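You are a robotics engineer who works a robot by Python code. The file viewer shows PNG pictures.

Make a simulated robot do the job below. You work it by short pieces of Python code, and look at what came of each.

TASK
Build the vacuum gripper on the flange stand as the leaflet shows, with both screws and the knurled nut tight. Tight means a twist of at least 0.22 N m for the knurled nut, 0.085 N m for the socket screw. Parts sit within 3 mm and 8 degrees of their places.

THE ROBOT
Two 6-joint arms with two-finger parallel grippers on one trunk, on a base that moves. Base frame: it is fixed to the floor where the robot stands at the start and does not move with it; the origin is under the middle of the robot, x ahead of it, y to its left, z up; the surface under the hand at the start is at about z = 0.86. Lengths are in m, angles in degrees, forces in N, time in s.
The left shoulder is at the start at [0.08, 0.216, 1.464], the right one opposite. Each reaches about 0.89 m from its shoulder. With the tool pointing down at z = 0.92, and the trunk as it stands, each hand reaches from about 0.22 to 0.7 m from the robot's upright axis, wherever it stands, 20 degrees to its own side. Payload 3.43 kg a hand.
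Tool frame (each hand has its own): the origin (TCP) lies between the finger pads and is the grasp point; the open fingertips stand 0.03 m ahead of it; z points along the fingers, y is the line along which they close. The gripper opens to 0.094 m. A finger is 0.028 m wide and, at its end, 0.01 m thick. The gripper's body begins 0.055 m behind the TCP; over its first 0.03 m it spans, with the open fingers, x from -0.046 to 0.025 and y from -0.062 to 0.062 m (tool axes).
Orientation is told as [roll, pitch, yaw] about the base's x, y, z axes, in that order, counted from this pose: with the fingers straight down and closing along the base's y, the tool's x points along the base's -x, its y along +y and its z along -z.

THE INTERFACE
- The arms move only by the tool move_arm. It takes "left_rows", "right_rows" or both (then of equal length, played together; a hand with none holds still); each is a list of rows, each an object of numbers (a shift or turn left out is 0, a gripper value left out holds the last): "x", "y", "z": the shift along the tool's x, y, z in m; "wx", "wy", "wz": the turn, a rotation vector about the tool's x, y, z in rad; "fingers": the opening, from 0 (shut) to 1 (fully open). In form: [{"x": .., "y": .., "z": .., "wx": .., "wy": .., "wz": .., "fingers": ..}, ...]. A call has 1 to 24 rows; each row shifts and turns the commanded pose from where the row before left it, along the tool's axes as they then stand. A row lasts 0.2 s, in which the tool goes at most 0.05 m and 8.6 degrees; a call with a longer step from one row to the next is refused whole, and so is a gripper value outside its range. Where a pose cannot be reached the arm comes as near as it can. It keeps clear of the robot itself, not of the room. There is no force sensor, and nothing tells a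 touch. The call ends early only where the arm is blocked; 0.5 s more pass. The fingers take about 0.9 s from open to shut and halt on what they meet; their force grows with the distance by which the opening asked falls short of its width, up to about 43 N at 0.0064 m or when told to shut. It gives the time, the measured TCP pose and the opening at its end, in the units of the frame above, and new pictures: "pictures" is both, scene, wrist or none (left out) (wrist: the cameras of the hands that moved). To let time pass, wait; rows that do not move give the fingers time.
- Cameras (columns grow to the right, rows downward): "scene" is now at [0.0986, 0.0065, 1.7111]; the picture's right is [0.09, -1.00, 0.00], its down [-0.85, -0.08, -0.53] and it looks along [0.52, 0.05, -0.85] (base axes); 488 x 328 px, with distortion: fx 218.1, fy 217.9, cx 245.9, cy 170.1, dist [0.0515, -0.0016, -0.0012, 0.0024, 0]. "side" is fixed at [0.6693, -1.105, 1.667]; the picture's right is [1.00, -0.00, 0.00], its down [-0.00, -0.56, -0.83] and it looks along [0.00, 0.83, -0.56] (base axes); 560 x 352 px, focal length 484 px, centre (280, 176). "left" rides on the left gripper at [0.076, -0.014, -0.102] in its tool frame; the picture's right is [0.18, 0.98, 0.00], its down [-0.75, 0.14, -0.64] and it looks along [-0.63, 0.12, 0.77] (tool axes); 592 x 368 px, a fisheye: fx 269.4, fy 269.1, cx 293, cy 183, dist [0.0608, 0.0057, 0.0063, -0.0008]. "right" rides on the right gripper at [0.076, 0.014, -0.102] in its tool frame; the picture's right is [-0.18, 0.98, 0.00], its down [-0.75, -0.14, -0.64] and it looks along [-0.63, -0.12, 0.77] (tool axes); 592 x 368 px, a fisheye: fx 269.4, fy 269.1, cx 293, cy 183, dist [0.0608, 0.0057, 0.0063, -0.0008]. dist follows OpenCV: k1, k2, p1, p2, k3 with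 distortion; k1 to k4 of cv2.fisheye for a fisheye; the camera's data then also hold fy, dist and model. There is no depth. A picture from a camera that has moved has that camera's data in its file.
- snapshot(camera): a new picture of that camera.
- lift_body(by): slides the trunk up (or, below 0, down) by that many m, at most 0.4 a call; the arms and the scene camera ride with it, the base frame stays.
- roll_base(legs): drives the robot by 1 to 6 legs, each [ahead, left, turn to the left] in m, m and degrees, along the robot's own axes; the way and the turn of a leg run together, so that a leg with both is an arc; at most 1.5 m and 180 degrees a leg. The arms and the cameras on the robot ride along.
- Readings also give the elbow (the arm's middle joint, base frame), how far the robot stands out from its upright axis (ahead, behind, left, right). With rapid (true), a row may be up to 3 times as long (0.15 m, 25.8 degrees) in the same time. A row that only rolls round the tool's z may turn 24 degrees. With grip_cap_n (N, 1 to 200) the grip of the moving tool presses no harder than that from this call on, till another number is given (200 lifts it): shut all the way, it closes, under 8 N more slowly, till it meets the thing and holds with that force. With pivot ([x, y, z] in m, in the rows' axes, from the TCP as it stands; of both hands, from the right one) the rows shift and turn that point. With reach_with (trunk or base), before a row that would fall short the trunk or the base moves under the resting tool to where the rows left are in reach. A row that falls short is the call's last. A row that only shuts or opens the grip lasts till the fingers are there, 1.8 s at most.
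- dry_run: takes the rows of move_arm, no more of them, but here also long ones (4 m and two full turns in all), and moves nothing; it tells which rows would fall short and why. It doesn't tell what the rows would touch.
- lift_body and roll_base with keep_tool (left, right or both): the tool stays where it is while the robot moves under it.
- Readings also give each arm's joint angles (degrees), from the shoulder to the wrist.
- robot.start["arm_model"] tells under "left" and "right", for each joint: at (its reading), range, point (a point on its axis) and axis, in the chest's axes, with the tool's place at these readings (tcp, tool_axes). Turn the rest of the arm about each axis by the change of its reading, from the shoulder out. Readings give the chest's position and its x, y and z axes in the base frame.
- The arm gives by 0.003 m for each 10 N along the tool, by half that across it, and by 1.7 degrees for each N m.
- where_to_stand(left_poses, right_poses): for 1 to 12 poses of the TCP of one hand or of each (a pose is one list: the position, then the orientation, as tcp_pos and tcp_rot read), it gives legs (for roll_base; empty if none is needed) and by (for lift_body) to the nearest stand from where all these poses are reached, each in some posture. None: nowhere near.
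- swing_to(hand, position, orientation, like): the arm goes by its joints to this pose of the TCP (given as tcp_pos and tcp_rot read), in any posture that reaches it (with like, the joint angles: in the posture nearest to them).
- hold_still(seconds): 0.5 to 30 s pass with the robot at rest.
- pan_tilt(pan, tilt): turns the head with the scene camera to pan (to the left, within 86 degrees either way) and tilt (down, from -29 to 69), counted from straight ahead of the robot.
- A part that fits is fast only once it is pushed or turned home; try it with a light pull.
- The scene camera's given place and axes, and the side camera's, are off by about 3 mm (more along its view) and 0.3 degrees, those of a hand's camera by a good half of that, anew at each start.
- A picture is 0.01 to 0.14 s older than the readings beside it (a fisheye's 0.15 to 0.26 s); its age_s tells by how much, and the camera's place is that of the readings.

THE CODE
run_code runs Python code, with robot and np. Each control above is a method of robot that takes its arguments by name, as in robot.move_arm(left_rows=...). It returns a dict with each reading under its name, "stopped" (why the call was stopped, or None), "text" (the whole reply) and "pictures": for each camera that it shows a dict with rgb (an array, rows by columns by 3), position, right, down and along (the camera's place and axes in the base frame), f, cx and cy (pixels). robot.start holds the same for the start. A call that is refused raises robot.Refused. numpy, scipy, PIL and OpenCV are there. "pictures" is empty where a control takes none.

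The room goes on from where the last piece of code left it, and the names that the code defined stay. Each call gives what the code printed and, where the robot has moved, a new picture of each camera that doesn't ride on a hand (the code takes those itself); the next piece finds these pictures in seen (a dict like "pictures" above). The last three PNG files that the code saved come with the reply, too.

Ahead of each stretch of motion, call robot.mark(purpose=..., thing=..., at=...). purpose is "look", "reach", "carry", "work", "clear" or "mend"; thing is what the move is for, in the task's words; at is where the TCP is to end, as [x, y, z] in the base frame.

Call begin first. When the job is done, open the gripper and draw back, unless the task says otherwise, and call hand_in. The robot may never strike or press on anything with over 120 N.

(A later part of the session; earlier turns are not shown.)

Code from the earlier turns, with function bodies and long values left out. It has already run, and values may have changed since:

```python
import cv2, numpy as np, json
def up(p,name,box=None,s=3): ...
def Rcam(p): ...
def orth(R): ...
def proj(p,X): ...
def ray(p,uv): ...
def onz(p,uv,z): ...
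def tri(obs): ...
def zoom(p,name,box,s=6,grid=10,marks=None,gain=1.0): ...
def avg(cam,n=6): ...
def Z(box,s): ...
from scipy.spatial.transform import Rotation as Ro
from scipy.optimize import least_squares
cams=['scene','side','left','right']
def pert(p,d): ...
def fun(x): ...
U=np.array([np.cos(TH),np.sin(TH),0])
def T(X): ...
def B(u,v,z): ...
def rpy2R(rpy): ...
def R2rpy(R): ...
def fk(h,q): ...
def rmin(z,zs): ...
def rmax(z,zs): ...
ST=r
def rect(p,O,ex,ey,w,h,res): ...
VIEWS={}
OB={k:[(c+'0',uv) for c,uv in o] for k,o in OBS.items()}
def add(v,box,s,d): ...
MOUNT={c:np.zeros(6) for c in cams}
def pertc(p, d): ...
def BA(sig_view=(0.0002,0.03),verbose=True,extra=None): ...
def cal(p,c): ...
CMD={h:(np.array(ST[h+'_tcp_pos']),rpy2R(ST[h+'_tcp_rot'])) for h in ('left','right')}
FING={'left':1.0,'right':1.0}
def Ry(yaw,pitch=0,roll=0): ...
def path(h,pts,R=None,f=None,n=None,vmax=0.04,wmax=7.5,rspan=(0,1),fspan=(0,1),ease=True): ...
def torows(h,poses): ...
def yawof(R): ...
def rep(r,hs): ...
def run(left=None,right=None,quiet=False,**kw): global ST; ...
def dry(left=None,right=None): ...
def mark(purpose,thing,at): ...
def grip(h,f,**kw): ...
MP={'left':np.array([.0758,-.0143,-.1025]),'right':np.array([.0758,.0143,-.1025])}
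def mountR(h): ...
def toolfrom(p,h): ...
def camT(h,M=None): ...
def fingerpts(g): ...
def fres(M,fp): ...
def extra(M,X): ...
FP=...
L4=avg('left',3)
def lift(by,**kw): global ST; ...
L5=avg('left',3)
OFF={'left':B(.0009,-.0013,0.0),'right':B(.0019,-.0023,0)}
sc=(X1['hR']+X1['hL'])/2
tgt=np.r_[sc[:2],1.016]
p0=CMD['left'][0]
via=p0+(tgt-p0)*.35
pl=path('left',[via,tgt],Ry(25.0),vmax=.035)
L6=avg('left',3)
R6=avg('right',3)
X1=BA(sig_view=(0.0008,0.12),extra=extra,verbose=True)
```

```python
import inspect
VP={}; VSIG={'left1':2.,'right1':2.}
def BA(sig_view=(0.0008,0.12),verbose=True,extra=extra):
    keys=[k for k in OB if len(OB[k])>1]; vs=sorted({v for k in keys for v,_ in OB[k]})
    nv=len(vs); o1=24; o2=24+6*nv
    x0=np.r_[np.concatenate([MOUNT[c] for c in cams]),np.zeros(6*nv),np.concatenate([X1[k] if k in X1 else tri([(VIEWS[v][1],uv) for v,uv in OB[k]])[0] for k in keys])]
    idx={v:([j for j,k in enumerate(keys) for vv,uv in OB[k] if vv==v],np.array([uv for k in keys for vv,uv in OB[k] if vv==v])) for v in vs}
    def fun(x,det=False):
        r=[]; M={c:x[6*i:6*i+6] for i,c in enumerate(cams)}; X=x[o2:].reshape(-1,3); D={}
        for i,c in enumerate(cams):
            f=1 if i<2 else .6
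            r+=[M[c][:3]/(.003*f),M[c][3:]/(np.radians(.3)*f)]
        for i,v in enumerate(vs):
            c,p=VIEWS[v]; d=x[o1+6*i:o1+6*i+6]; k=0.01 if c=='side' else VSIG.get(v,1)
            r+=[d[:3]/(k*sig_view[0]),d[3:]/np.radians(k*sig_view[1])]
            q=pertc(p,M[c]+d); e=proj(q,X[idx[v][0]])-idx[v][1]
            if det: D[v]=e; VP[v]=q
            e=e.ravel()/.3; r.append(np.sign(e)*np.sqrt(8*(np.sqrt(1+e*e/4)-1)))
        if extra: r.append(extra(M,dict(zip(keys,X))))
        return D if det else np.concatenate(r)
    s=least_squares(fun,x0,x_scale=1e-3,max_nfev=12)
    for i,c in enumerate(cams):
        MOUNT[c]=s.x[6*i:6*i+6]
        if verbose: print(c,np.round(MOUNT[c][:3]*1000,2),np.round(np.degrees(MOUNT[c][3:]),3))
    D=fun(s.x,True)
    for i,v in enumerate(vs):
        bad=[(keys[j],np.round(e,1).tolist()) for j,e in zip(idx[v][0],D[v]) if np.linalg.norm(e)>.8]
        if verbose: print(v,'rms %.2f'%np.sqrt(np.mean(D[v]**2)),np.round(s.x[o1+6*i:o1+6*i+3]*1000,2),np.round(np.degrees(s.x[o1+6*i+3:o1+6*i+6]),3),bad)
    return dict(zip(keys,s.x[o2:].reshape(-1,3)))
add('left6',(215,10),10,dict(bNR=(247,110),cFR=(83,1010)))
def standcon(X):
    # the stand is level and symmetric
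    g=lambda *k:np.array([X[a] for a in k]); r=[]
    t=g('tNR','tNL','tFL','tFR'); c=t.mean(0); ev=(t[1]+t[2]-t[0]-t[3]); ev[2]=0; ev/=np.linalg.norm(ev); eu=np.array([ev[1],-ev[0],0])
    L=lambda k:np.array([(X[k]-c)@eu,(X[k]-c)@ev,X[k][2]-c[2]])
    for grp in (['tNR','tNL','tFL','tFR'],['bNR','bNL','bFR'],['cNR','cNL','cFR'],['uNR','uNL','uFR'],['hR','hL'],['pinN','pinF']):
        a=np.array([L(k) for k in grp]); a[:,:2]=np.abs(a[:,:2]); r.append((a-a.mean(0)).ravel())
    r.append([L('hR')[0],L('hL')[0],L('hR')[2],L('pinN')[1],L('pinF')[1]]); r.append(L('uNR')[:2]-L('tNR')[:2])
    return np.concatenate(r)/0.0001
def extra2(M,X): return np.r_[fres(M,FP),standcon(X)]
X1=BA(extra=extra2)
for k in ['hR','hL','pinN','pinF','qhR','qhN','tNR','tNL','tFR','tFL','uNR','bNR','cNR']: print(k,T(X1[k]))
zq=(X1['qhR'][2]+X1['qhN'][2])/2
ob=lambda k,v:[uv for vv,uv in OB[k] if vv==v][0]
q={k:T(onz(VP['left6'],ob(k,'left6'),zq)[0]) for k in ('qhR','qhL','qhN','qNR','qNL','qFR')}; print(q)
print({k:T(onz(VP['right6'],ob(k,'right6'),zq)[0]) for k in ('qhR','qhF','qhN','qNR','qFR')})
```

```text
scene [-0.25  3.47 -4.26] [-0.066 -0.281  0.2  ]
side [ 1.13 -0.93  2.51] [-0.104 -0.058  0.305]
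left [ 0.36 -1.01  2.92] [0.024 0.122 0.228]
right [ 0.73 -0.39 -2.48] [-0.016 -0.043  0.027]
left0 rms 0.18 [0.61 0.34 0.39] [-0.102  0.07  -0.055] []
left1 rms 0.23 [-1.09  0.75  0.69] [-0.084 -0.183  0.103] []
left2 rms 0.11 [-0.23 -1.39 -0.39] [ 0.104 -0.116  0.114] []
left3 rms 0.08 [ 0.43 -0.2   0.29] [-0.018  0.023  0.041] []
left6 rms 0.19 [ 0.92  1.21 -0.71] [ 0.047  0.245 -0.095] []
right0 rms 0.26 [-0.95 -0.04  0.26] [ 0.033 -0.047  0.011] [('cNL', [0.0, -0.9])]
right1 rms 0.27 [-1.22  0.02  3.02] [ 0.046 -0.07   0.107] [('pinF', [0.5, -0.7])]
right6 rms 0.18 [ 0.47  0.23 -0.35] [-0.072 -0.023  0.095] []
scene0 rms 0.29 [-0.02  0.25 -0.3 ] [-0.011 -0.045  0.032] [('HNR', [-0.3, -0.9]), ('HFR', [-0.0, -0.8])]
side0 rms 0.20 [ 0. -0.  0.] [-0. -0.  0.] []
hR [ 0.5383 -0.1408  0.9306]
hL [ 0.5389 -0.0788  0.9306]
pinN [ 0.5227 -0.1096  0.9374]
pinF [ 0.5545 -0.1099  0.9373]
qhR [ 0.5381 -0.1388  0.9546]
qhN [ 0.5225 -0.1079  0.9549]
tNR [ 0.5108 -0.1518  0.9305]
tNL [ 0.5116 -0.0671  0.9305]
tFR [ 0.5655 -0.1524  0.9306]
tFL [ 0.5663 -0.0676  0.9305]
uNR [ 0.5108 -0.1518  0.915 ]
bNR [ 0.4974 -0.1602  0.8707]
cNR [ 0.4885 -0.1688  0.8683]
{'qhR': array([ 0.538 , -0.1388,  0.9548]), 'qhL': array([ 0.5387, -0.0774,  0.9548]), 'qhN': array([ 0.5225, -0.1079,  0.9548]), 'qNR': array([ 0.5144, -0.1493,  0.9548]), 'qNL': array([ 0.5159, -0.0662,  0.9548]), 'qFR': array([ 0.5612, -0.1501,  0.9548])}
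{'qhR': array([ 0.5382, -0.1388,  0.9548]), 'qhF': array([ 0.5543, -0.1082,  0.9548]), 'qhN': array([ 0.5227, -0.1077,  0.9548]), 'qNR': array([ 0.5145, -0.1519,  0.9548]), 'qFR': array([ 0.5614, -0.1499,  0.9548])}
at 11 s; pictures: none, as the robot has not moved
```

```python
from scipy.ndimage import map_coordinates, gaussian_filter
def gray(p): return (p['rgb'] if isinstance(p,dict) else p).astype(np.float32).mean(2)
def track1(ref,X,new,w=6,srch=5,dX=np.zeros(3)):
    # ref,new: calibrated cameras with pictures; the point X lies on a level patch
    c=proj(new,X+dX)[0]; g=np.arange(-w,w+1); gx,gy=np.meshgrid(g,g)
    uv=np.c_[gx.ravel()+c[0],gy.ravel()+c[1]]; uvr=proj(ref,onz(new,uv,X[2]+dX[2])-dX)
    A=map_coordinates(gray(ref),uvr.T[::-1],order=3,mode='nearest'); A=(A-A.mean())/A.std(); G=gray(new)
    def ncc(d,o=1):
        Bv=map_coordinates(G,(uv+d).T[::-1],order=o,mode='nearest',prefilter=False); return (Bv-Bv.mean())/(Bv.std()+1e-6)
    best=max(((np.mean(ncc([i,j])*A),i,j) for i in range(-srch,srch+1) for j in range(-srch,srch+1)))
    s=least_squares(lambda d:ncc(d,3)-A,best[1:],diff_step=None,x_scale=1,jac='3-point')
    return c+s.x, np.mean(ncc(s.x,3)*A)
def pnp(p,c,obs,sig=(0.001,0.12),spx=.25):
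    Xs=np.array([o[0] for o in obs]); uv=np.array([o[1] for o in obs])
    f=lambda d:np.r_[d[:3]/sig[0],d[3:]/np.radians(sig[1]),(proj(pertc(p,MOUNT[c]+d),Xs)-uv).ravel()/spx]
    s=least_squares(f,np.zeros(6),x_scale=1e-3,loss='soft_l1',f_scale=2)
    return pertc(p,MOUNT[c]+s.x),np.round(s.fun[6:]*spx,2),s.x
def reloc(refv,p,c,keys,w=6):
    obs=[]
    for k in keys:
        ref=VP[refv]; o=[uv for vv,uv in OB[k] if vv==refv]
        Xk=onz(ref,o[0],X1[k][2])[0] if o else X1[k]
        uv,sc=track1(ref,Xk,cal(p,c),w)
        if sc>.8: obs.append((Xk,uv))
        else: print('lost',k,round(sc,2))
    q,res,d=pnp(p,c,obs); print(c,'res',res,'d mm',np.round(d[:3]*1000,1),np.round(np.degrees(d[3:]),2)); return q
def nudge(h,du=0,dv=0,dz=0,dyaw=0,f=None,n=None,**kw):
    p,R=CMD[h]; return path(h,[p+B(du,dv,dz)],Ro.from_euler('z',dyaw,degrees=True).as_matrix()@R,f=f,n=n,**kw)
run(left=nudge('left',.0002,-.0018,-.007,n=2))
L7=avg('left',3); R7=avg('right',3)
ql=reloc('left6',L7,'left',['bNR','bNL','cNL','cFR','uNR','uNL','tNR'],5)
qr=reloc('right6',R7,'right',['bNR','bNL','bFR','cFR','uNR','uFR','cNL'],5)
for k in ('qhR','qhN'):
    uv,sc=track1(VP['right6'],X1[k],qr,5,dX=B(.0002,-.0018,-.007))
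    X,res=tri([(ql,ob(k,'left6')),(qr,uv)]); print(k,T(X),res,sc)
zoom(L7,'a.png',(205,30,385,200),7,10); zoom(R7,'b.png',(440,0,592,130),8,10,gain=1.3)
```

```text
left T [ 0.5403 -0.1114  1.0095] rot [0.1, 0.0, 24.8] gap 0.0176 err mm [ 1.8 -0.3  0.5] deg [ 0.1  0.  -0.2] q [-2.6, 4.4, 0.0, 105.0, -0.1, -109.3, 1.2]
t 11.4 stopped None trunk [-0.835, 0.005]
left res [-0.16 -0.2  -0.18 -0.09 -0.02  0.41  0.44 -0.14 -0.43  0.03  0.29  0.53  0.07 -0.32] d mm [-0.   0.8 -0.5] [-0.02 -0.05  0.23]
right res [-0.01 -0.05 -0.02  0.08  0.02  0.02  0.02 -0.01  0.03 -0.08  0.    0.04 -0.02  0.05] d mm [ 0.5  0.4 -0.2] [-0.04  0.01  0.07]
qhR [ 0.5379 -0.1409  0.9478] [array([-0.  ,  0.05]), array([-0.  , -0.04])] 0.96972805
qhN [ 0.5222 -0.11    0.9483] [array([ 0.  , -0.01]), array([0., 0.])] 0.9755375
at 11 s; pictures: scene, side, a.png, b.png
```

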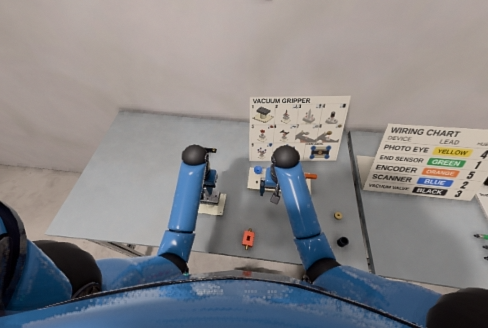

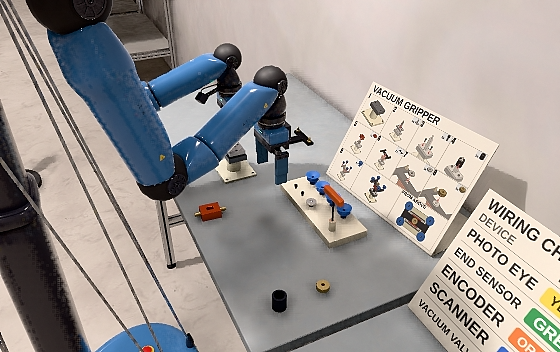

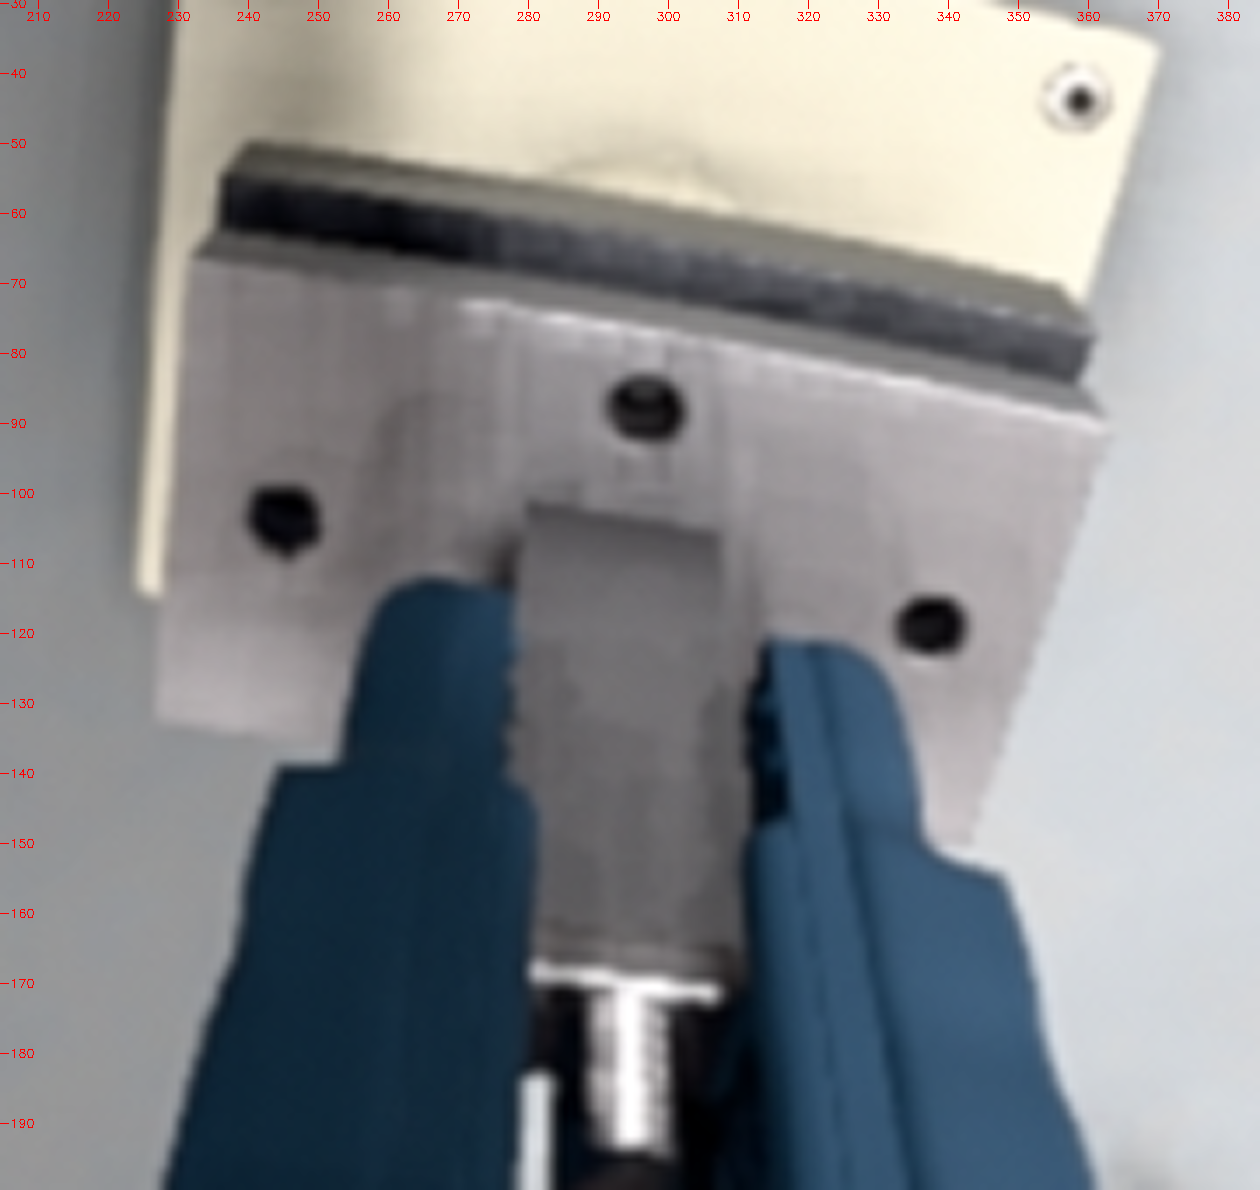

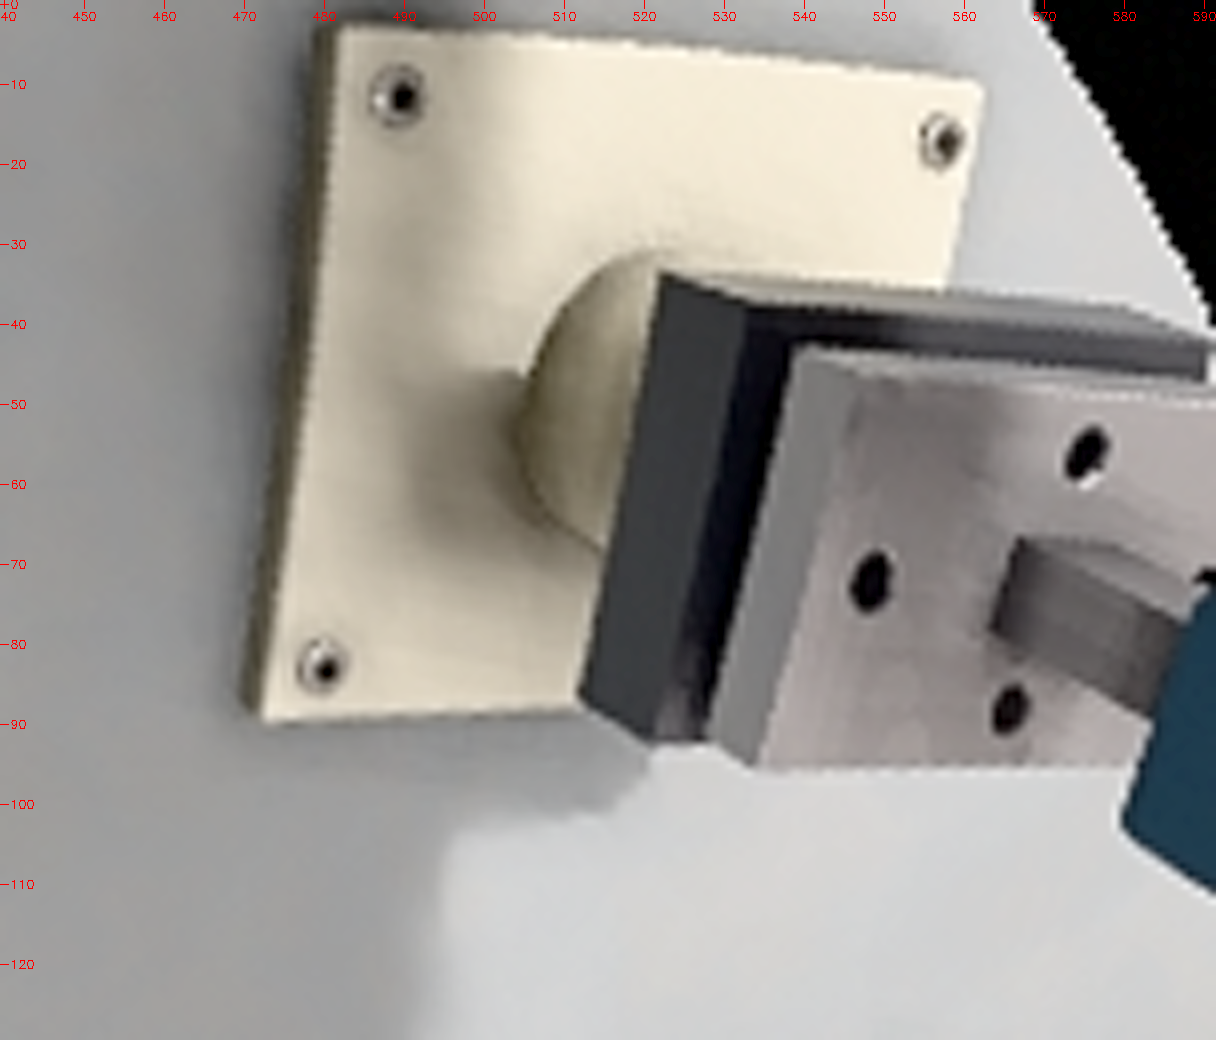

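```python
p0=CMD['left'][0]
run(left=path('left',[p0+B(.0004,.0002,-.002),p0+B(.0004,.0002,-.011)],n=4))
L8=avg('left',3); R8=avg('right',3)
ql=reloc('left6',L8,'left',['bNR','bNL','cNL','uNR','uNL'],5)
qr=reloc('right6',R8,'right',['bNR','bNL','bFR','cFR','uNR','uFR','cNL'],5)
for k in ('qhR','qhN'):
    uv,sc=track1(VP['right6'],X1[k],qr,4,dX=B(.0002,-.0018,-.016))
    X,res=tri([(ql,ob(k,'left6')),(qr,uv)]); print(k,T(X),res,sc)
zoom(L8,'a.png',(205,30,385,200),7,10); zoom(R8,'b.png',(440,0,592,130),8,10,gain=1.3)
```

```text
left T [ 0.5409 -0.1092  1.0027] rot [0.0, -0.2, 24.8] gap 0.0176 err mm [2.  1.7 4.7] deg [ 0.1 -0.2 -0.2] q [-2.5, 4.1, 0.0, 103.8, 0.0, -107.8, 1.1]
t 12.5 stopped None trunk [-0.835, 0.005]
left res [ 0.17 -0.15 -0.33 -0.24 -0.06  0.26 -0.05 -0.18  0.17  0.4 ] d mm [0.1 0.4 0.7] [-0.03 -0.11  0.15]
right res [-0.01 -0.06 -0.07  0.09  0.03  0.    0.03 -0.07 -0.01 -0.04  0.01  0.    0.02  0.1 ] d mm [ 0.3 -0.1  0.3] [-0.01 -0.03  0.05]
qhR [ 0.538  -0.1406  0.9404] [array([ 0.03, -0.57]), array([0.04, 0.4 ])] 0.96888745
qhN [ 0.5226 -0.1094  0.9405] [array([ 0.02, -0.19]), array([0.01, 0.13])] 0.9529179
at 13 s; pictures: scene, side, a.png, b.png
```

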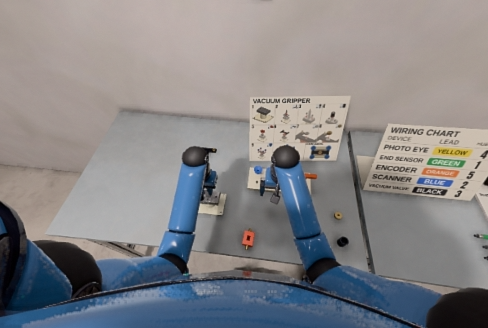

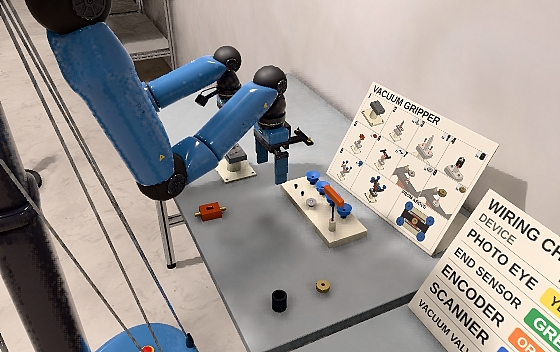

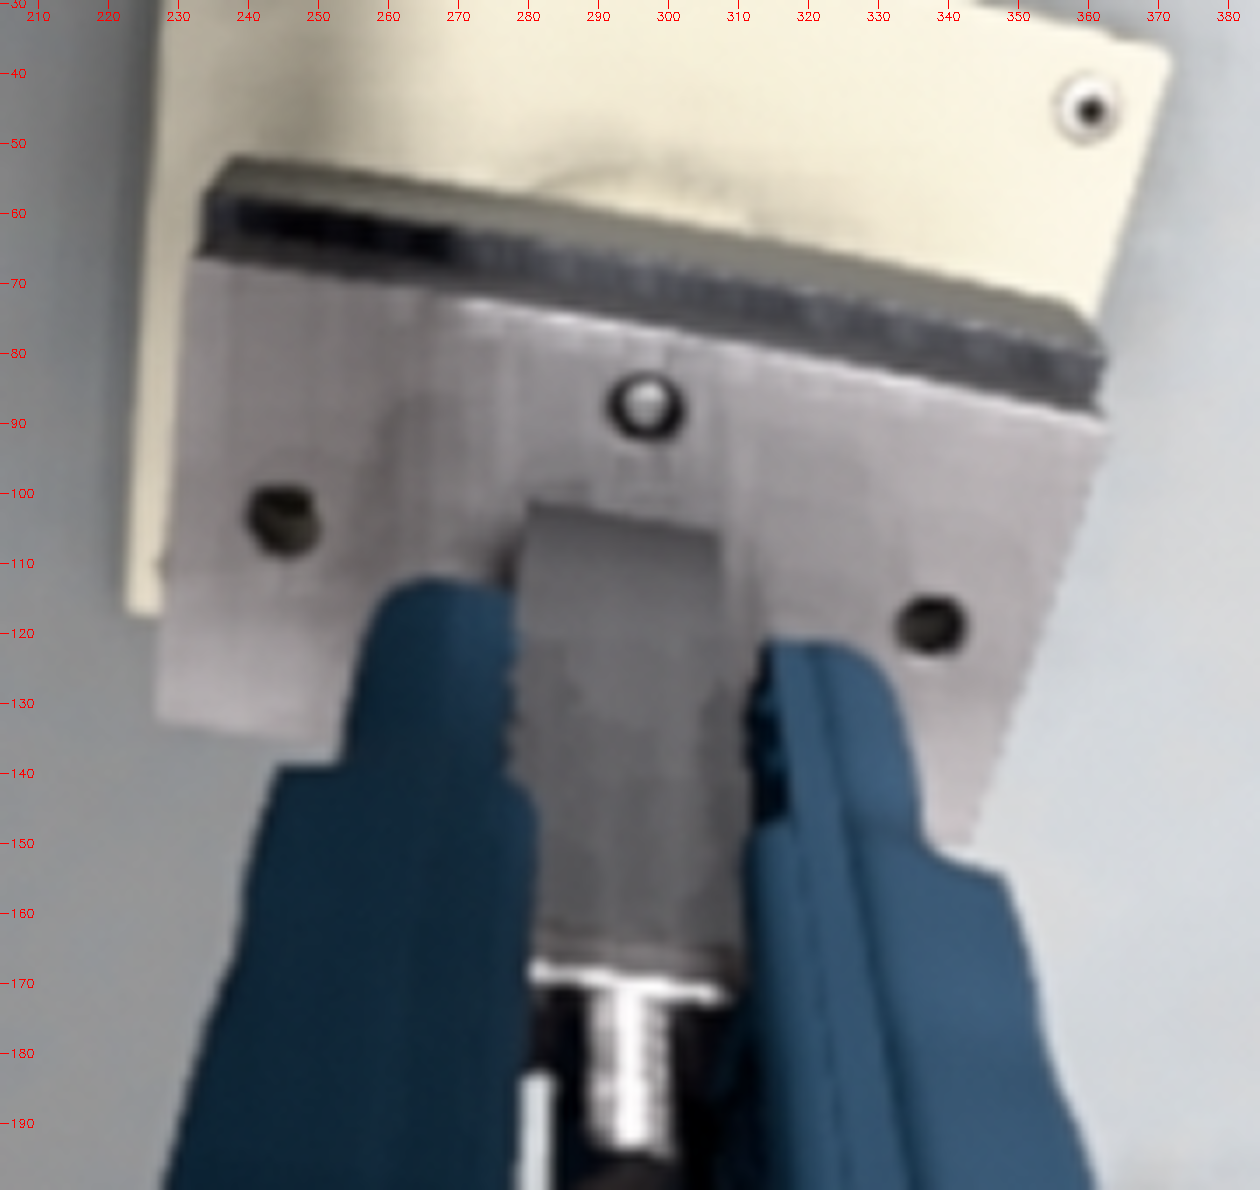

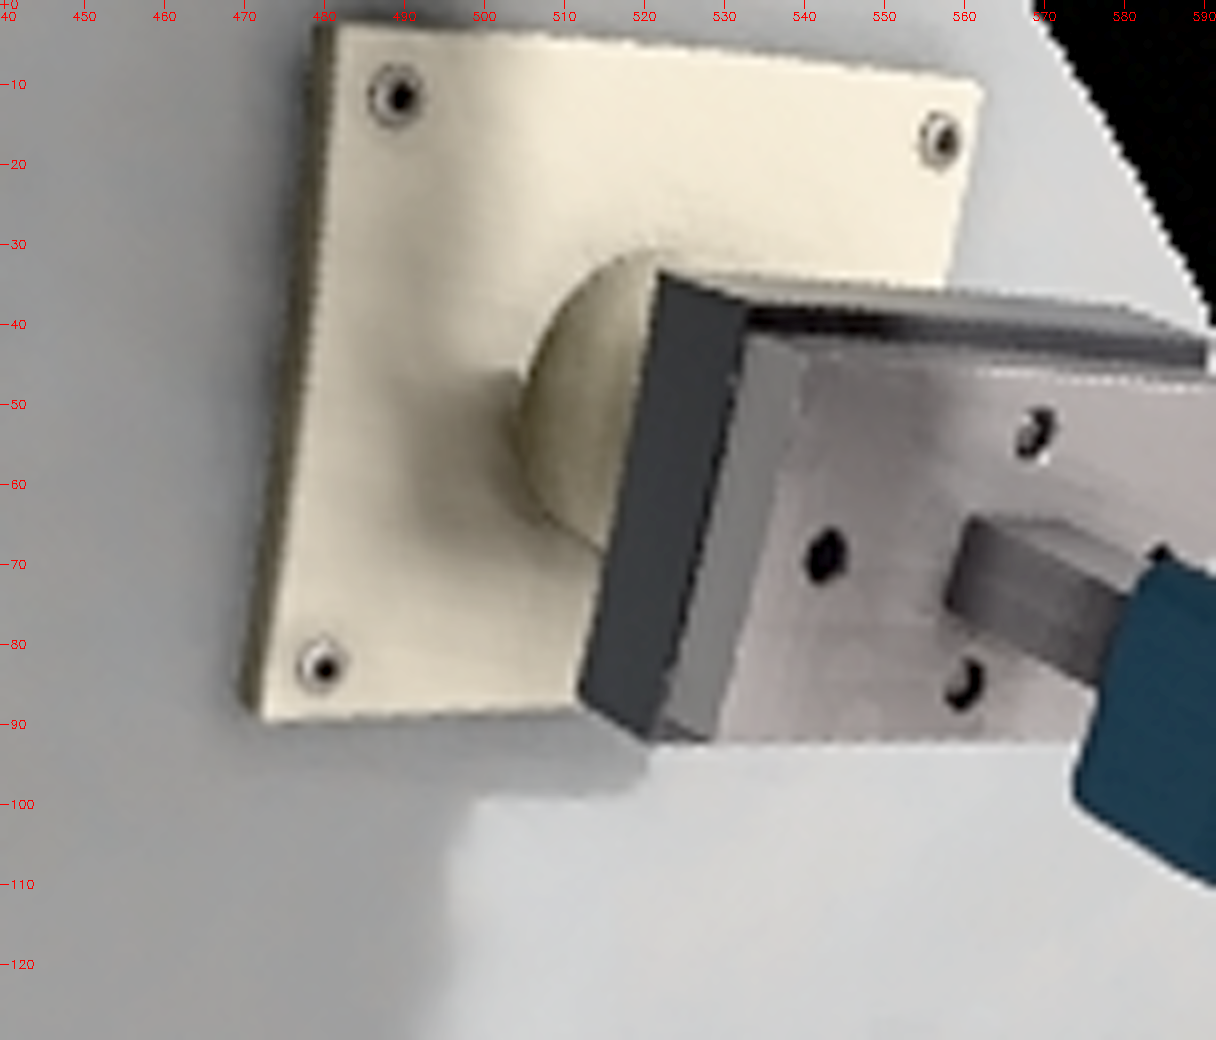

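```python
print('plate lower corner',T(onz(qr,[Z((440,0),8)(752,333)],.9306)[0]),'upper',T(onz(qr,[Z((440,0),8)(806,358)],.9404)[0]))
VP['left8']=ql; VP['right8']=qr
SC=B(.5386,-.1098,.9404); YS=24.95
def chest():
    x,y,hd=.2148,-.2453,np.radians(26.15); return np.array([x,y,1.4616+.045-ST['trunk travel left (down, up)'][1]]),Ro.from_euler('z',hd).as_matrix()
def armgeo(h,p,R,dz=0):
    c,Rc=chest(); S=c+Rc@np.array([.0797,.2156 if h=='left' else -.2156,dz]); W=p-.205*R[:,2]
    d=W-S; r=np.hypot(*d[:2]); D=np.linalg.norm(d)
    if D>.682 or D<.2: return None
    a=np.arctan2(d[2],r)-np.arccos((.364**2+D*D-.3197**2)/(2*.364*D)); e=np.r_[d[:2]/r,0]
    E=S+.364*(np.cos(a)*e+[0,0,np.sin(a)]); fp=np.arctan2(W[2]-E[2],(W-E)@e)+np.radians(6.6)
    f=np.cos(fp)*e+[0,0,np.sin(fp)]
    return dict(E=E,W=W,D=D,j6=np.degrees(np.arccos(f@R[:,2])),az=np.degrees(np.arctan2(d[1],d[0])),j2=np.degrees(a)+90-6.1)
def boxpts(lo,hi,st=.012):
    g=np.meshgrid(*[np.linspace(a,b,max(2,int((b-a)/st)+1)) for a,b in zip(lo,hi)]); return np.stack([x.ravel() for x in g],1)
def handboxes(h,g):
    cy=MP[h][1]
    return [((-.014,g/2,-.055),(.014,g/2+.018,.03)),((-.014,-g/2-.018,-.055),(.014,-g/2,.03)),((-.046,-.062,-.085),(.025,.062,-.055)),((-.06,-.045,-.25),(.04,.045,-.085)),((.03,cy-.02,-.14),(.10,cy+.02,-.095))]
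def handpts(h,p,R,g,st=.015): return p+np.vstack([boxpts(a,b,st) for a,b in handboxes(h,g)])@R.T
def armpts(h,p,R):
    a=armgeo(h,p,R); return a['E']+np.linspace(0,1,12)[:,None]*(a['W']-a['E'])
from scipy.spatial import cKDTree
rp=[];ra=[]
for v,yaw in ((-.1408,115),(-.0788,-65),(-.0788,-90)):
    for z in (.975,1.0,1.03): rp.append(handpts('right',B(.5386,v,z),Ry(yaw),.025)); ra.append(armpts('right',B(.5386,v,z),Ry(yaw)))
for v in (-.1408,-.0788):
    for yaw in range(0,360,15): rp.append(handpts('right',B(.5386,v,1.06),Ry(yaw),.018))
for z in (.975,1.01,1.05):
    rp.append(handpts('right',B(.5386,-.11,z),Ry(115),.06))
rp.append(np.array([B(*x) for x in boxpts((.488,-.17,.86),(.589,-.05,.87))])); rp.append(np.array([B(*x) for x in boxpts((.51,-.153,.9),(.567,-.066,.945))]))
rp.append(np.array([B(*x) for x in boxpts((.2,-.3,.861),(.8,.2,.862),.02)]))
KT=cKDTree(np.vstack(rp)); KA=cKDTree(np.vstack(ra))
def blocked(h,g,Xt):
    c=MP[h]; 
    for a,b in handboxes(h,g)[:3]:
        t=np.linspace(.05,1,40)[:,None,None]; q=c+t*(Xt-c)
        if (((q>np.array(a)-.003)&(q<np.array(b)+.003)).all(2)).any(): return True
    return False
tg=np.array([B(.5386,v,z) for v in (-.1408,-.0788) for z in (.935,.985)])
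CT=camT('left'); rng=np.random.default_rng(0); cand=[]
for i in range(60000):
    az=rng.uniform(-60,-25); el=rng.uniform(25,38); D=rng.uniform(.12,.2)
    d=B(np.cos(np.radians(az))*np.cos(np.radians(el)),np.sin(np.radians(az))*np.cos(np.radians(el)),-np.sin(np.radians(el)))
    cp=B(.5386,-.11,.955)-D*d
    R=Ro.from_rotvec(np.r_[rng.normal(0,.35,2),0]).as_matrix()@Ry(rng.uniform(-130,70)); p=cp-R@MP['left']
    Xt=(tg-p)@R; uv=proj(CT,Xt)
    if (uv[:,0]<15).any() or (uv[:,0]>577).any() or (uv[:,1]<10).any() or (np.hypot(uv[:,0]-293,uv[:,1]-183)>300).any() or (uv[:,1]>300).any(): continue
    a=armgeo('left',p,R)
    if a is None or a['j6']>112 or a['j2']<-25: continue
    for g in (.03,.094):
        if blocked('left',g,Xt): continue
        hp=handpts('left',p,R,g,.02); cl=min(KT.query(hp)[0].min(),KA.query(hp)[0].min()-.05)
        if cl>.022: cand.append((D,az,el,cl,g,*T(p),*R2rpy(R),a['j6'],*uv.mean(0)))
cand.sort()
for c in cand[:25]: print(np.round(c,3))
```

```text
plate lower corner [ 0.5142 -0.1504  0.9306] upper [ 0.5145 -0.1511  0.9404]
[  0.194 -58.084  25.673   0.025   0.03    0.515   0.013   0.934 -33.322   9.913  42.905 105.063 109.496  76.206]
[   0.199  -56.545   27.002    0.027    0.03     0.434   -0.045    0.948   32.519   16.743 -122.664   77.283  445.784   62.625]
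at 13 s; pictures: none, as the robot has not moved
```

```python
HP={g:np.vstack([boxpts(a,b,.02) for a,b in handboxes('left',g)]) for g in (.03,.094)}
def evalobs(x,g,KT,KA):
    az,el,D,yaw,a1,a2=x
    d=B(np.cos(np.radians(az))*np.cos(np.radians(el)),np.sin(np.radians(az))*np.cos(np.radians(el)),-np.sin(np.radians(el)))
    cp=B(.5386,-.11,.955)-D*d; R=Ry(yaw,a1,a2); p=cp-R@MP['left']
    Xt=(tg-p)@R; uv=proj(CT,Xt)
    pen=np.maximum(0,15-uv[:,0]).sum()+np.maximum(0,uv[:,0]-577).sum()+np.maximum(0,10-uv[:,1]).sum()+np.maximum(0,np.hypot(uv[:,0]-293,uv[:,1]-183)-300).sum()+np.maximum(0,uv[:,1]-330).sum()
    a=armgeo('left',p,R)
    if a is None: return 1e3,None
    pen+=max(0,a['j6']-110)*5+max(0,-25-a['j2'])*5+100*blocked('left',g,Xt)+max(0,22-el)*5+max(0,el-40)*5+max(0,-65-az)*5+max(0,az+20)*5
    hp=p+HP[g]@R.T; cl=min(KT.query(hp)[0].min(),KA.query(hp)[0].min()-.05)
    pen+=max(0,.025-cl)*8000
    return D*1000+pen,(p,R,cl,a['j6'],a['j2'],uv.mean(0))
def search(KT,KA,N=14):
    out=[]
    for i in range(N):
        g=(.03,.094)[i%2]
        xs=[np.array([rng.uniform(-60,-20),rng.uniform(22,35),.21,rng.uniform(-130,70),rng.normal(0,20),rng.normal(0,20)]) for _ in range(60)]
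        x=min(xs,key=lambda x:evalobs(x,g,KT,KA)[0]); f=evalobs(x,g,KT,KA)[0]
        for it in range(500):
            y=x+rng.normal(0,1,6)*np.array([4,2,.006,7,4,4])*rng.choice([.3,1]); fy=evalobs(y,g,KT,KA)[0]
            if fy<f: x,f=y,fy
        e=evalobs(x,g,KT,KA)[1]; out.append((f,g,x,e))
    out.sort(key=lambda o:o[0])
    for f,g,x,e in out[:8]: print(round(f),g,np.round(x,2),T(e[0]),np.round(e[2:5],3),np.round(e[5]))
    return out
o1=search(KT,KA); print()
KT2=cKDTree(np.vstack(rp[9:-6]+rp[-3:])); KA2=cKDTree(np.vstack([armpts('right',B(.5386,v,1.06),Ry(0)) for v in (-.14,-.079)]))
o2=search(KT2,KA2)
```

```text
168 0.03 [ -60.57   32.48    0.17 -142.11   26.03   17.05] [ 0.4528 -0.0365  0.9266] [  0.026  69.014 -22.098] [486.  46.]
169 0.03 [ -56.83   32.9     0.17 -136.17   26.73   18.68] [ 0.4508 -0.0435  0.93  ] [  0.025  65.158 -24.215] [476.  55.]
169 0.03 [ -55.78   29.29    0.17 -130.47   17.33   20.28] [ 0.4348 -0.0519  0.9276] [  0.025  72.97  -23.615] [500.  48.]
171 0.03 [ -52.24   28.18    0.17 -124.54   15.16   22.42] [ 0.4298 -0.0618  0.9292] [  0.025  72.09  -25.004] [496.  50.]
172 0.094 [ -59.14   31.99    0.17 -134.61   14.6    16.24] [ 0.4317 -0.0417  0.9355] [  0.025  79.47  -21.757] [508.  46.]
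174 0.03 [ -56.65   25.51    0.17 -124.51    8.93   23.79] [ 0.4266 -0.0568  0.9311] [  0.026  80.742 -22.058] [506.  58.]
174 0.094 [ -54.26   32.27    0.17 -130.94   17.86   15.42] [ 0.4295 -0.0452  0.9344] [  0.026  73.028 -24.622] [507.  50.]
180 0.094 [ -64.69   30.19    0.18 -138.79   11.96   18.19] [ 0.4317 -0.0284  0.9387] [  0.027  86.726 -18.402] [511.  43.]

151 0.03 [-37.08  22.6    0.15 -93.9   -1.9   26.15] [ 0.4409 -0.1241  0.9291] [  0.025  69.009 -24.642] [498.  88.]
160 0.094 [ -54.29   24.04    0.16 -110.41    6.56   48.93] [ 0.4642 -0.1015  0.9553] [  0.026  70.28  -23.498] [377.  58.]
161 0.03 [ -41.95   32.43    0.16 -108.27   18.96    9.62] [ 0.4332 -0.0698  0.923 ] [  0.026  68.626 -25.22 ] [528. 118.]
170 0.03 [ -58.85   39.75    0.17 -128.17   17.68   33.1 ] [ 0.4575 -0.0804  0.9665] [  0.025  77.103 -22.344] [377.  44.]
172 0.03 [-42.19  29.53   0.17  57.47  -0.65 -26.52] [0.5107 0.003  0.9423] [ 0.025 92.835 -2.24 ] [105.  58.]
172 0.03 [-44.21  29.42   0.17  57.7    2.41 -27.28] [0.5106 0.0031 0.9383] [ 0.025 94.64  -0.718] [104.  56.]
174 0.03 [-35.93  28.62   0.17  60.89  -4.1  -26.15] [0.5016 0.0007 0.9453] [ 0.025 88.929 -6.26 ] [106.  63.]
176 0.094 [-38.8   23.31   0.17 -86.37 -19.07  28.52] [ 0.4343 -0.1245  0.97  ] [  0.025  82.772 -23.611] [459.  78.]
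at 13 s; pictures: none, as the robot has not moved
```

```python
Robs=Ry(57.5,0,-26.5)
for uvz in [(.5107,.003,.9423),(.50,.02,.9423),(.49,.035,.945),(.48,.045,.95),(.47,.04,.945),(.46,.03,.945),(.47,.06,.95)]:
    p=B(*uvz); hp=p+HP[.03]@Robs.T; a=armgeo('left',p,Robs)
    print(uvz,'clear all',round(min(KT.query(hp)[0].min(),KA.query(hp)[0].min()-.05),3),'key',round(KT2.query(hp)[0].min(),3),np.round(proj(CT,(tg-p)@Robs).ravel()),blocked('left',.03,(tg-p)@Robs),round(a['j6']),round(a['j2']),np.round(T(p+Robs@MP['left']),3))
print(T(X1['scr1']),T(X1['scr2']),T(X1['trayNL']),T(X1['trayNR']))
```

```text
(0.5107, 0.003, 0.9423) clear all 0.007 key 0.025 [118.  13.  39.  28. 173.  79.  94. 110.] False 93 -2 [ 0.429 -0.009  1.04 ]
(0.5, 0.02, 0.9423) clear all 0.015 key 0.039 [102.  12.  28.  26. 151.  72.  75.  99.] False 95 -2 [0.418 0.008 1.04 ]
(0.49, 0.035, 0.945) clear all 0.028 key 0.042 [ 93.  11.  24.  24. 137.  66.  66.  91.] False 97 -2 [0.408 0.023 1.043]
(0.48, 0.045, 0.95) clear all 0.037 key 0.047 [ 91.  13.  26.  26. 132.  66.  65.  88.] False 98 -2 [0.398 0.033 1.048]
(0.47, 0.04, 0.945) clear all 0.039 key 0.042 [ 86.  29.  22.  45. 127.  82.  61. 108.] False 98 -4 [0.388 0.028 1.043]
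(0.46, 0.03, 0.945) clear all 0.038 key 0.042 [ 90.  47.  28.  65. 132. 101.  69. 129.] False 98 -6 [0.378 0.018 1.043]
(0.47, 0.06, 0.95) clear all 0.047 key 0.047 [ 81.  13.  19.  26. 118.  62.  54.  83.] False 100 -2 [0.388 0.048 1.048]
[ 0.651  -0.3002  0.8908] [ 0.6509 -0.3399  0.8909] [ 0.6218 -0.2608  0.8798] [ 0.6188 -0.5405  0.8799]
at 13 s; pictures: none, as the robot has not moved
```

```python
res=[]
for i in range(6):
    x=np.array([-42,29.,.2,50,0,-24.])
    def F(x):
        f,e=evalobs(x,.03,KT,KA)
        if e is None: return f
        return f+max(0,85-e[5][1])*.5+max(0,80-e[5][0])*.5+max(0,abs(x[3]-40)-35)
    f=F(x)
    for it in range(900):
        y=x+rng.normal(0,1,6)*np.array([4,2,.006,7,4,4])*rng.choice([.3,1]); fy=F(y)
        if fy<f: x,f=y,fy
    e=evalobs(x,.03,KT,KA)[1]; res.append((f,x,e)); print(round(f),np.round(x,3),T(e[0]),np.round(e[2:5],3),np.round(e[5]))
```

```text
191 [-35.499  25.54    0.19   64.87    9.85  -29.845] [ 0.4688 -0.0035  0.9292] [ 0.025 97.475 -5.004] [91. 82.]
190 [-22.856  27.655   0.189  76.33   14.487 -26.36 ] [ 0.4409 -0.0279  0.9285] [  0.025  95.946 -11.333] [ 79. 101.]
186 [-54.536  23.678   0.186  42.909   3.939 -30.791] [0.5176 0.0112 0.9294] [  0.025 100.377   6.144] [96. 85.]
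189 [-53.813  24.726   0.189  44.28    6.346 -27.523] [0.5095 0.0165 0.9288] [  0.025 101.829   5.897] [81. 89.]
192 [-42.089  22.01    0.192  53.897   1.197 -29.492] [0.4897 0.0107 0.929 ] [ 0.025 95.378 -2.206] [86. 89.]
190 [-41.023  22.334   0.19   56.069   2.347 -28.82 ] [0.4867 0.01   0.9274] [ 0.025 95.169 -2.713] [81. 86.]
at 13 s; pictures: none, as the robot has not moved
```

```python
xo=np.array([-45,26,.19,52,3,-28.]); f,e=evalobs(xo,.03,KT,KA); print(f,T(e[0]),e[2:])
Pobs,Robs=e[0],e[1]
mark('clear','adapter plate with post',Pobs)
p0,Rc=CMD['left']
rel=[(p0+[0,0,.002],Rc,.36),(p0+[0,0,.004],Rc,.4),(p0+[0,0,.005],Rc,.4)]
sv=CMD['left'],FING['left']
CMD['left']=rel[-1][:2]; FING['left']=.4
pl=rel+path('left',[B(.505,-.109,1.006),B(.475,-.085,1.004),B(.465,-.02,.975),Pobs],Robs,f=.32,vmax=.025,rspan=(.25,1),fspan=(.4,1))
CMD['left'],FING['left']=sv
for p,R,f in pl: print(T(p),np.round(R2rpy(R)),round(armgeo('left',p,R)['j6']))
dry(left=pl)
```

```text
270.9120123105157 [0.4969 0.0105 0.9372] (np.float64(0.014885998461185542), np.float64(98.43997823583821), np.float64(-0.10460296387879531), array([95.4435, 83.6839]))
[ 0.5389 -0.1108  1.    ] [ 0.  0. 25.] 108
[ 0.5389 -0.1108  1.002 ] [ 0.  0. 25.] 108
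[ 0.5389 -0.1108  1.003 ] [ 0.  0. 25.] 108
[ 0.5306 -0.1121  1.0041] [ 0.  0. 25.] 109
[ 0.5187 -0.1124  1.0054] [ 0.  0. 25.] 109
[ 0.5049 -0.109   1.006 ] [ 0.  0. 25.] 110
[ 0.4897 -0.0991  1.0055] [-0. -0. 25.] 110
[ 0.4759 -0.0861  1.0042] [-4. -0. 29.] 109
[ 0.4673 -0.0706  1.0002] [-8. -1. 32.] 108
[ 0.4624 -0.0499  0.9918] [-11.  -0.  36.] 107
[ 0.4622 -0.0299  0.9815] [-15.  -0.  40.] 106
[ 0.4672 -0.0158  0.9716] [-19.   0.  43.] 105
[ 0.4744 -0.0053  0.9613] [-22.   1.  46.] 103
[0.4826 0.0024 0.9514] [-25.   2.  49.] 101
[0.4907 0.0076 0.943 ] [-27.   3.  51.] 100
[0.4969 0.0105 0.9372] [-28.   3.  52.] 98
every row is in reach
at 13 s; pictures: scene, side
```

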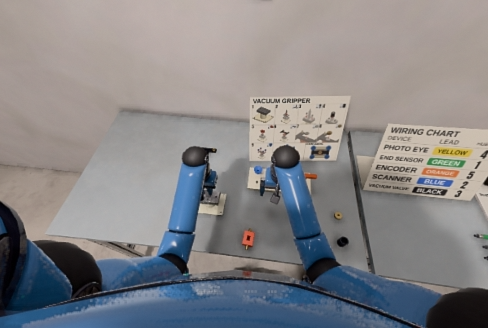

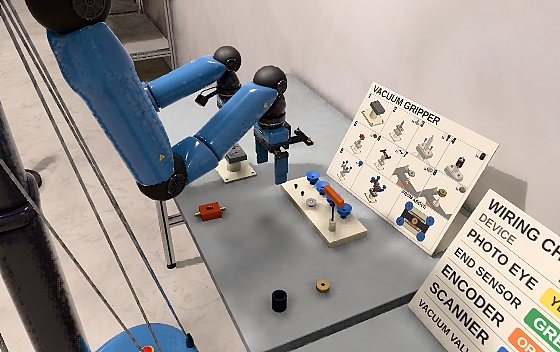

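```python
xo=np.array([-45,24,.197,51,2,-29.]); f,e=evalobs(xo,.03,KT,KA); print(f,T(e[0]),e[2:])
Pobs,Robs=e[0],e[1]; assert e[2]>.02
def seq(h,*segs):
    # segs: callables that give poses from where the one before ends
    sv=CMD[h],FING[h]; out=[]
    for s in segs:
        o=s(); out+=o; CMD[h]=o[-1][:2]
        for _,_,f in o:
            if f is not None: FING[h]=f
    CMD[h],FING[h]=sv; return out
def G(h,f): return lambda:[(CMD[h][0],CMD[h][1],f)]
mark('clear','adapter plate with post',Pobs)
pl=seq('left',G('left',.36),lambda:path('left',[B(.535,-.1105,1.004),B(.505,-.109,1.008),B(.475,-.085,1.004),B(.462,-.02,.975),Pobs],Robs,f=.32,vmax=.025,rspan=(.27,1),fspan=(.5,1)))
run(left=pl)
s1=X1['scr1']
mark('reach','socket screw',np.r_[s1[:2],.915])
run(right=path('right',[np.r_[s1[:2]-.02*U[:2],.975],np.r_[s1[:2],.945]],Ry(25),f=.28,vmax=.035))
L9=avg('left',4); R9=avg('right',4)
up(L9,'left.png',None,2); up(R9,'right.png',None,2)
zoom(R9,'a.png',(240,70,350,170),11,10,gain=1.6)
```

```text
235.93032076937362 [0.4927 0.0149 0.936 ] (np.float64(0.020133709903828297), np.float64(98.39760253391132), np.float64(-0.39631259902627924), array([92.9468, 87.8349]))
left T [0.4938 0.015  0.9374] rot [-29.0, 1.9, 51.0] gap 0.0303 err mm [1.2 0.1 1.4] deg [ 0.1 -0.1 -0. ] q [34.5, 0.3, 0.0, 91.9, 28.5, -98.3, -6.4]
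t 16.4 stopped None trunk [-0.835, 0.005]
right T [ 0.6502 -0.2984  0.945 ] rot [0.0, -0.1, 24.9] gap 0.0265 err mm [-0.8  1.8  0. ] deg [ 0.  -0.1 -0.1] q [-25.0, 31.6, 0.0, 53.3, 0.0, -84.9, 26.1]
t 18.3 stopped None trunk [-0.835, 0.005]
at 18 s; pictures: scene, side, left.png, right.png, a.png
```

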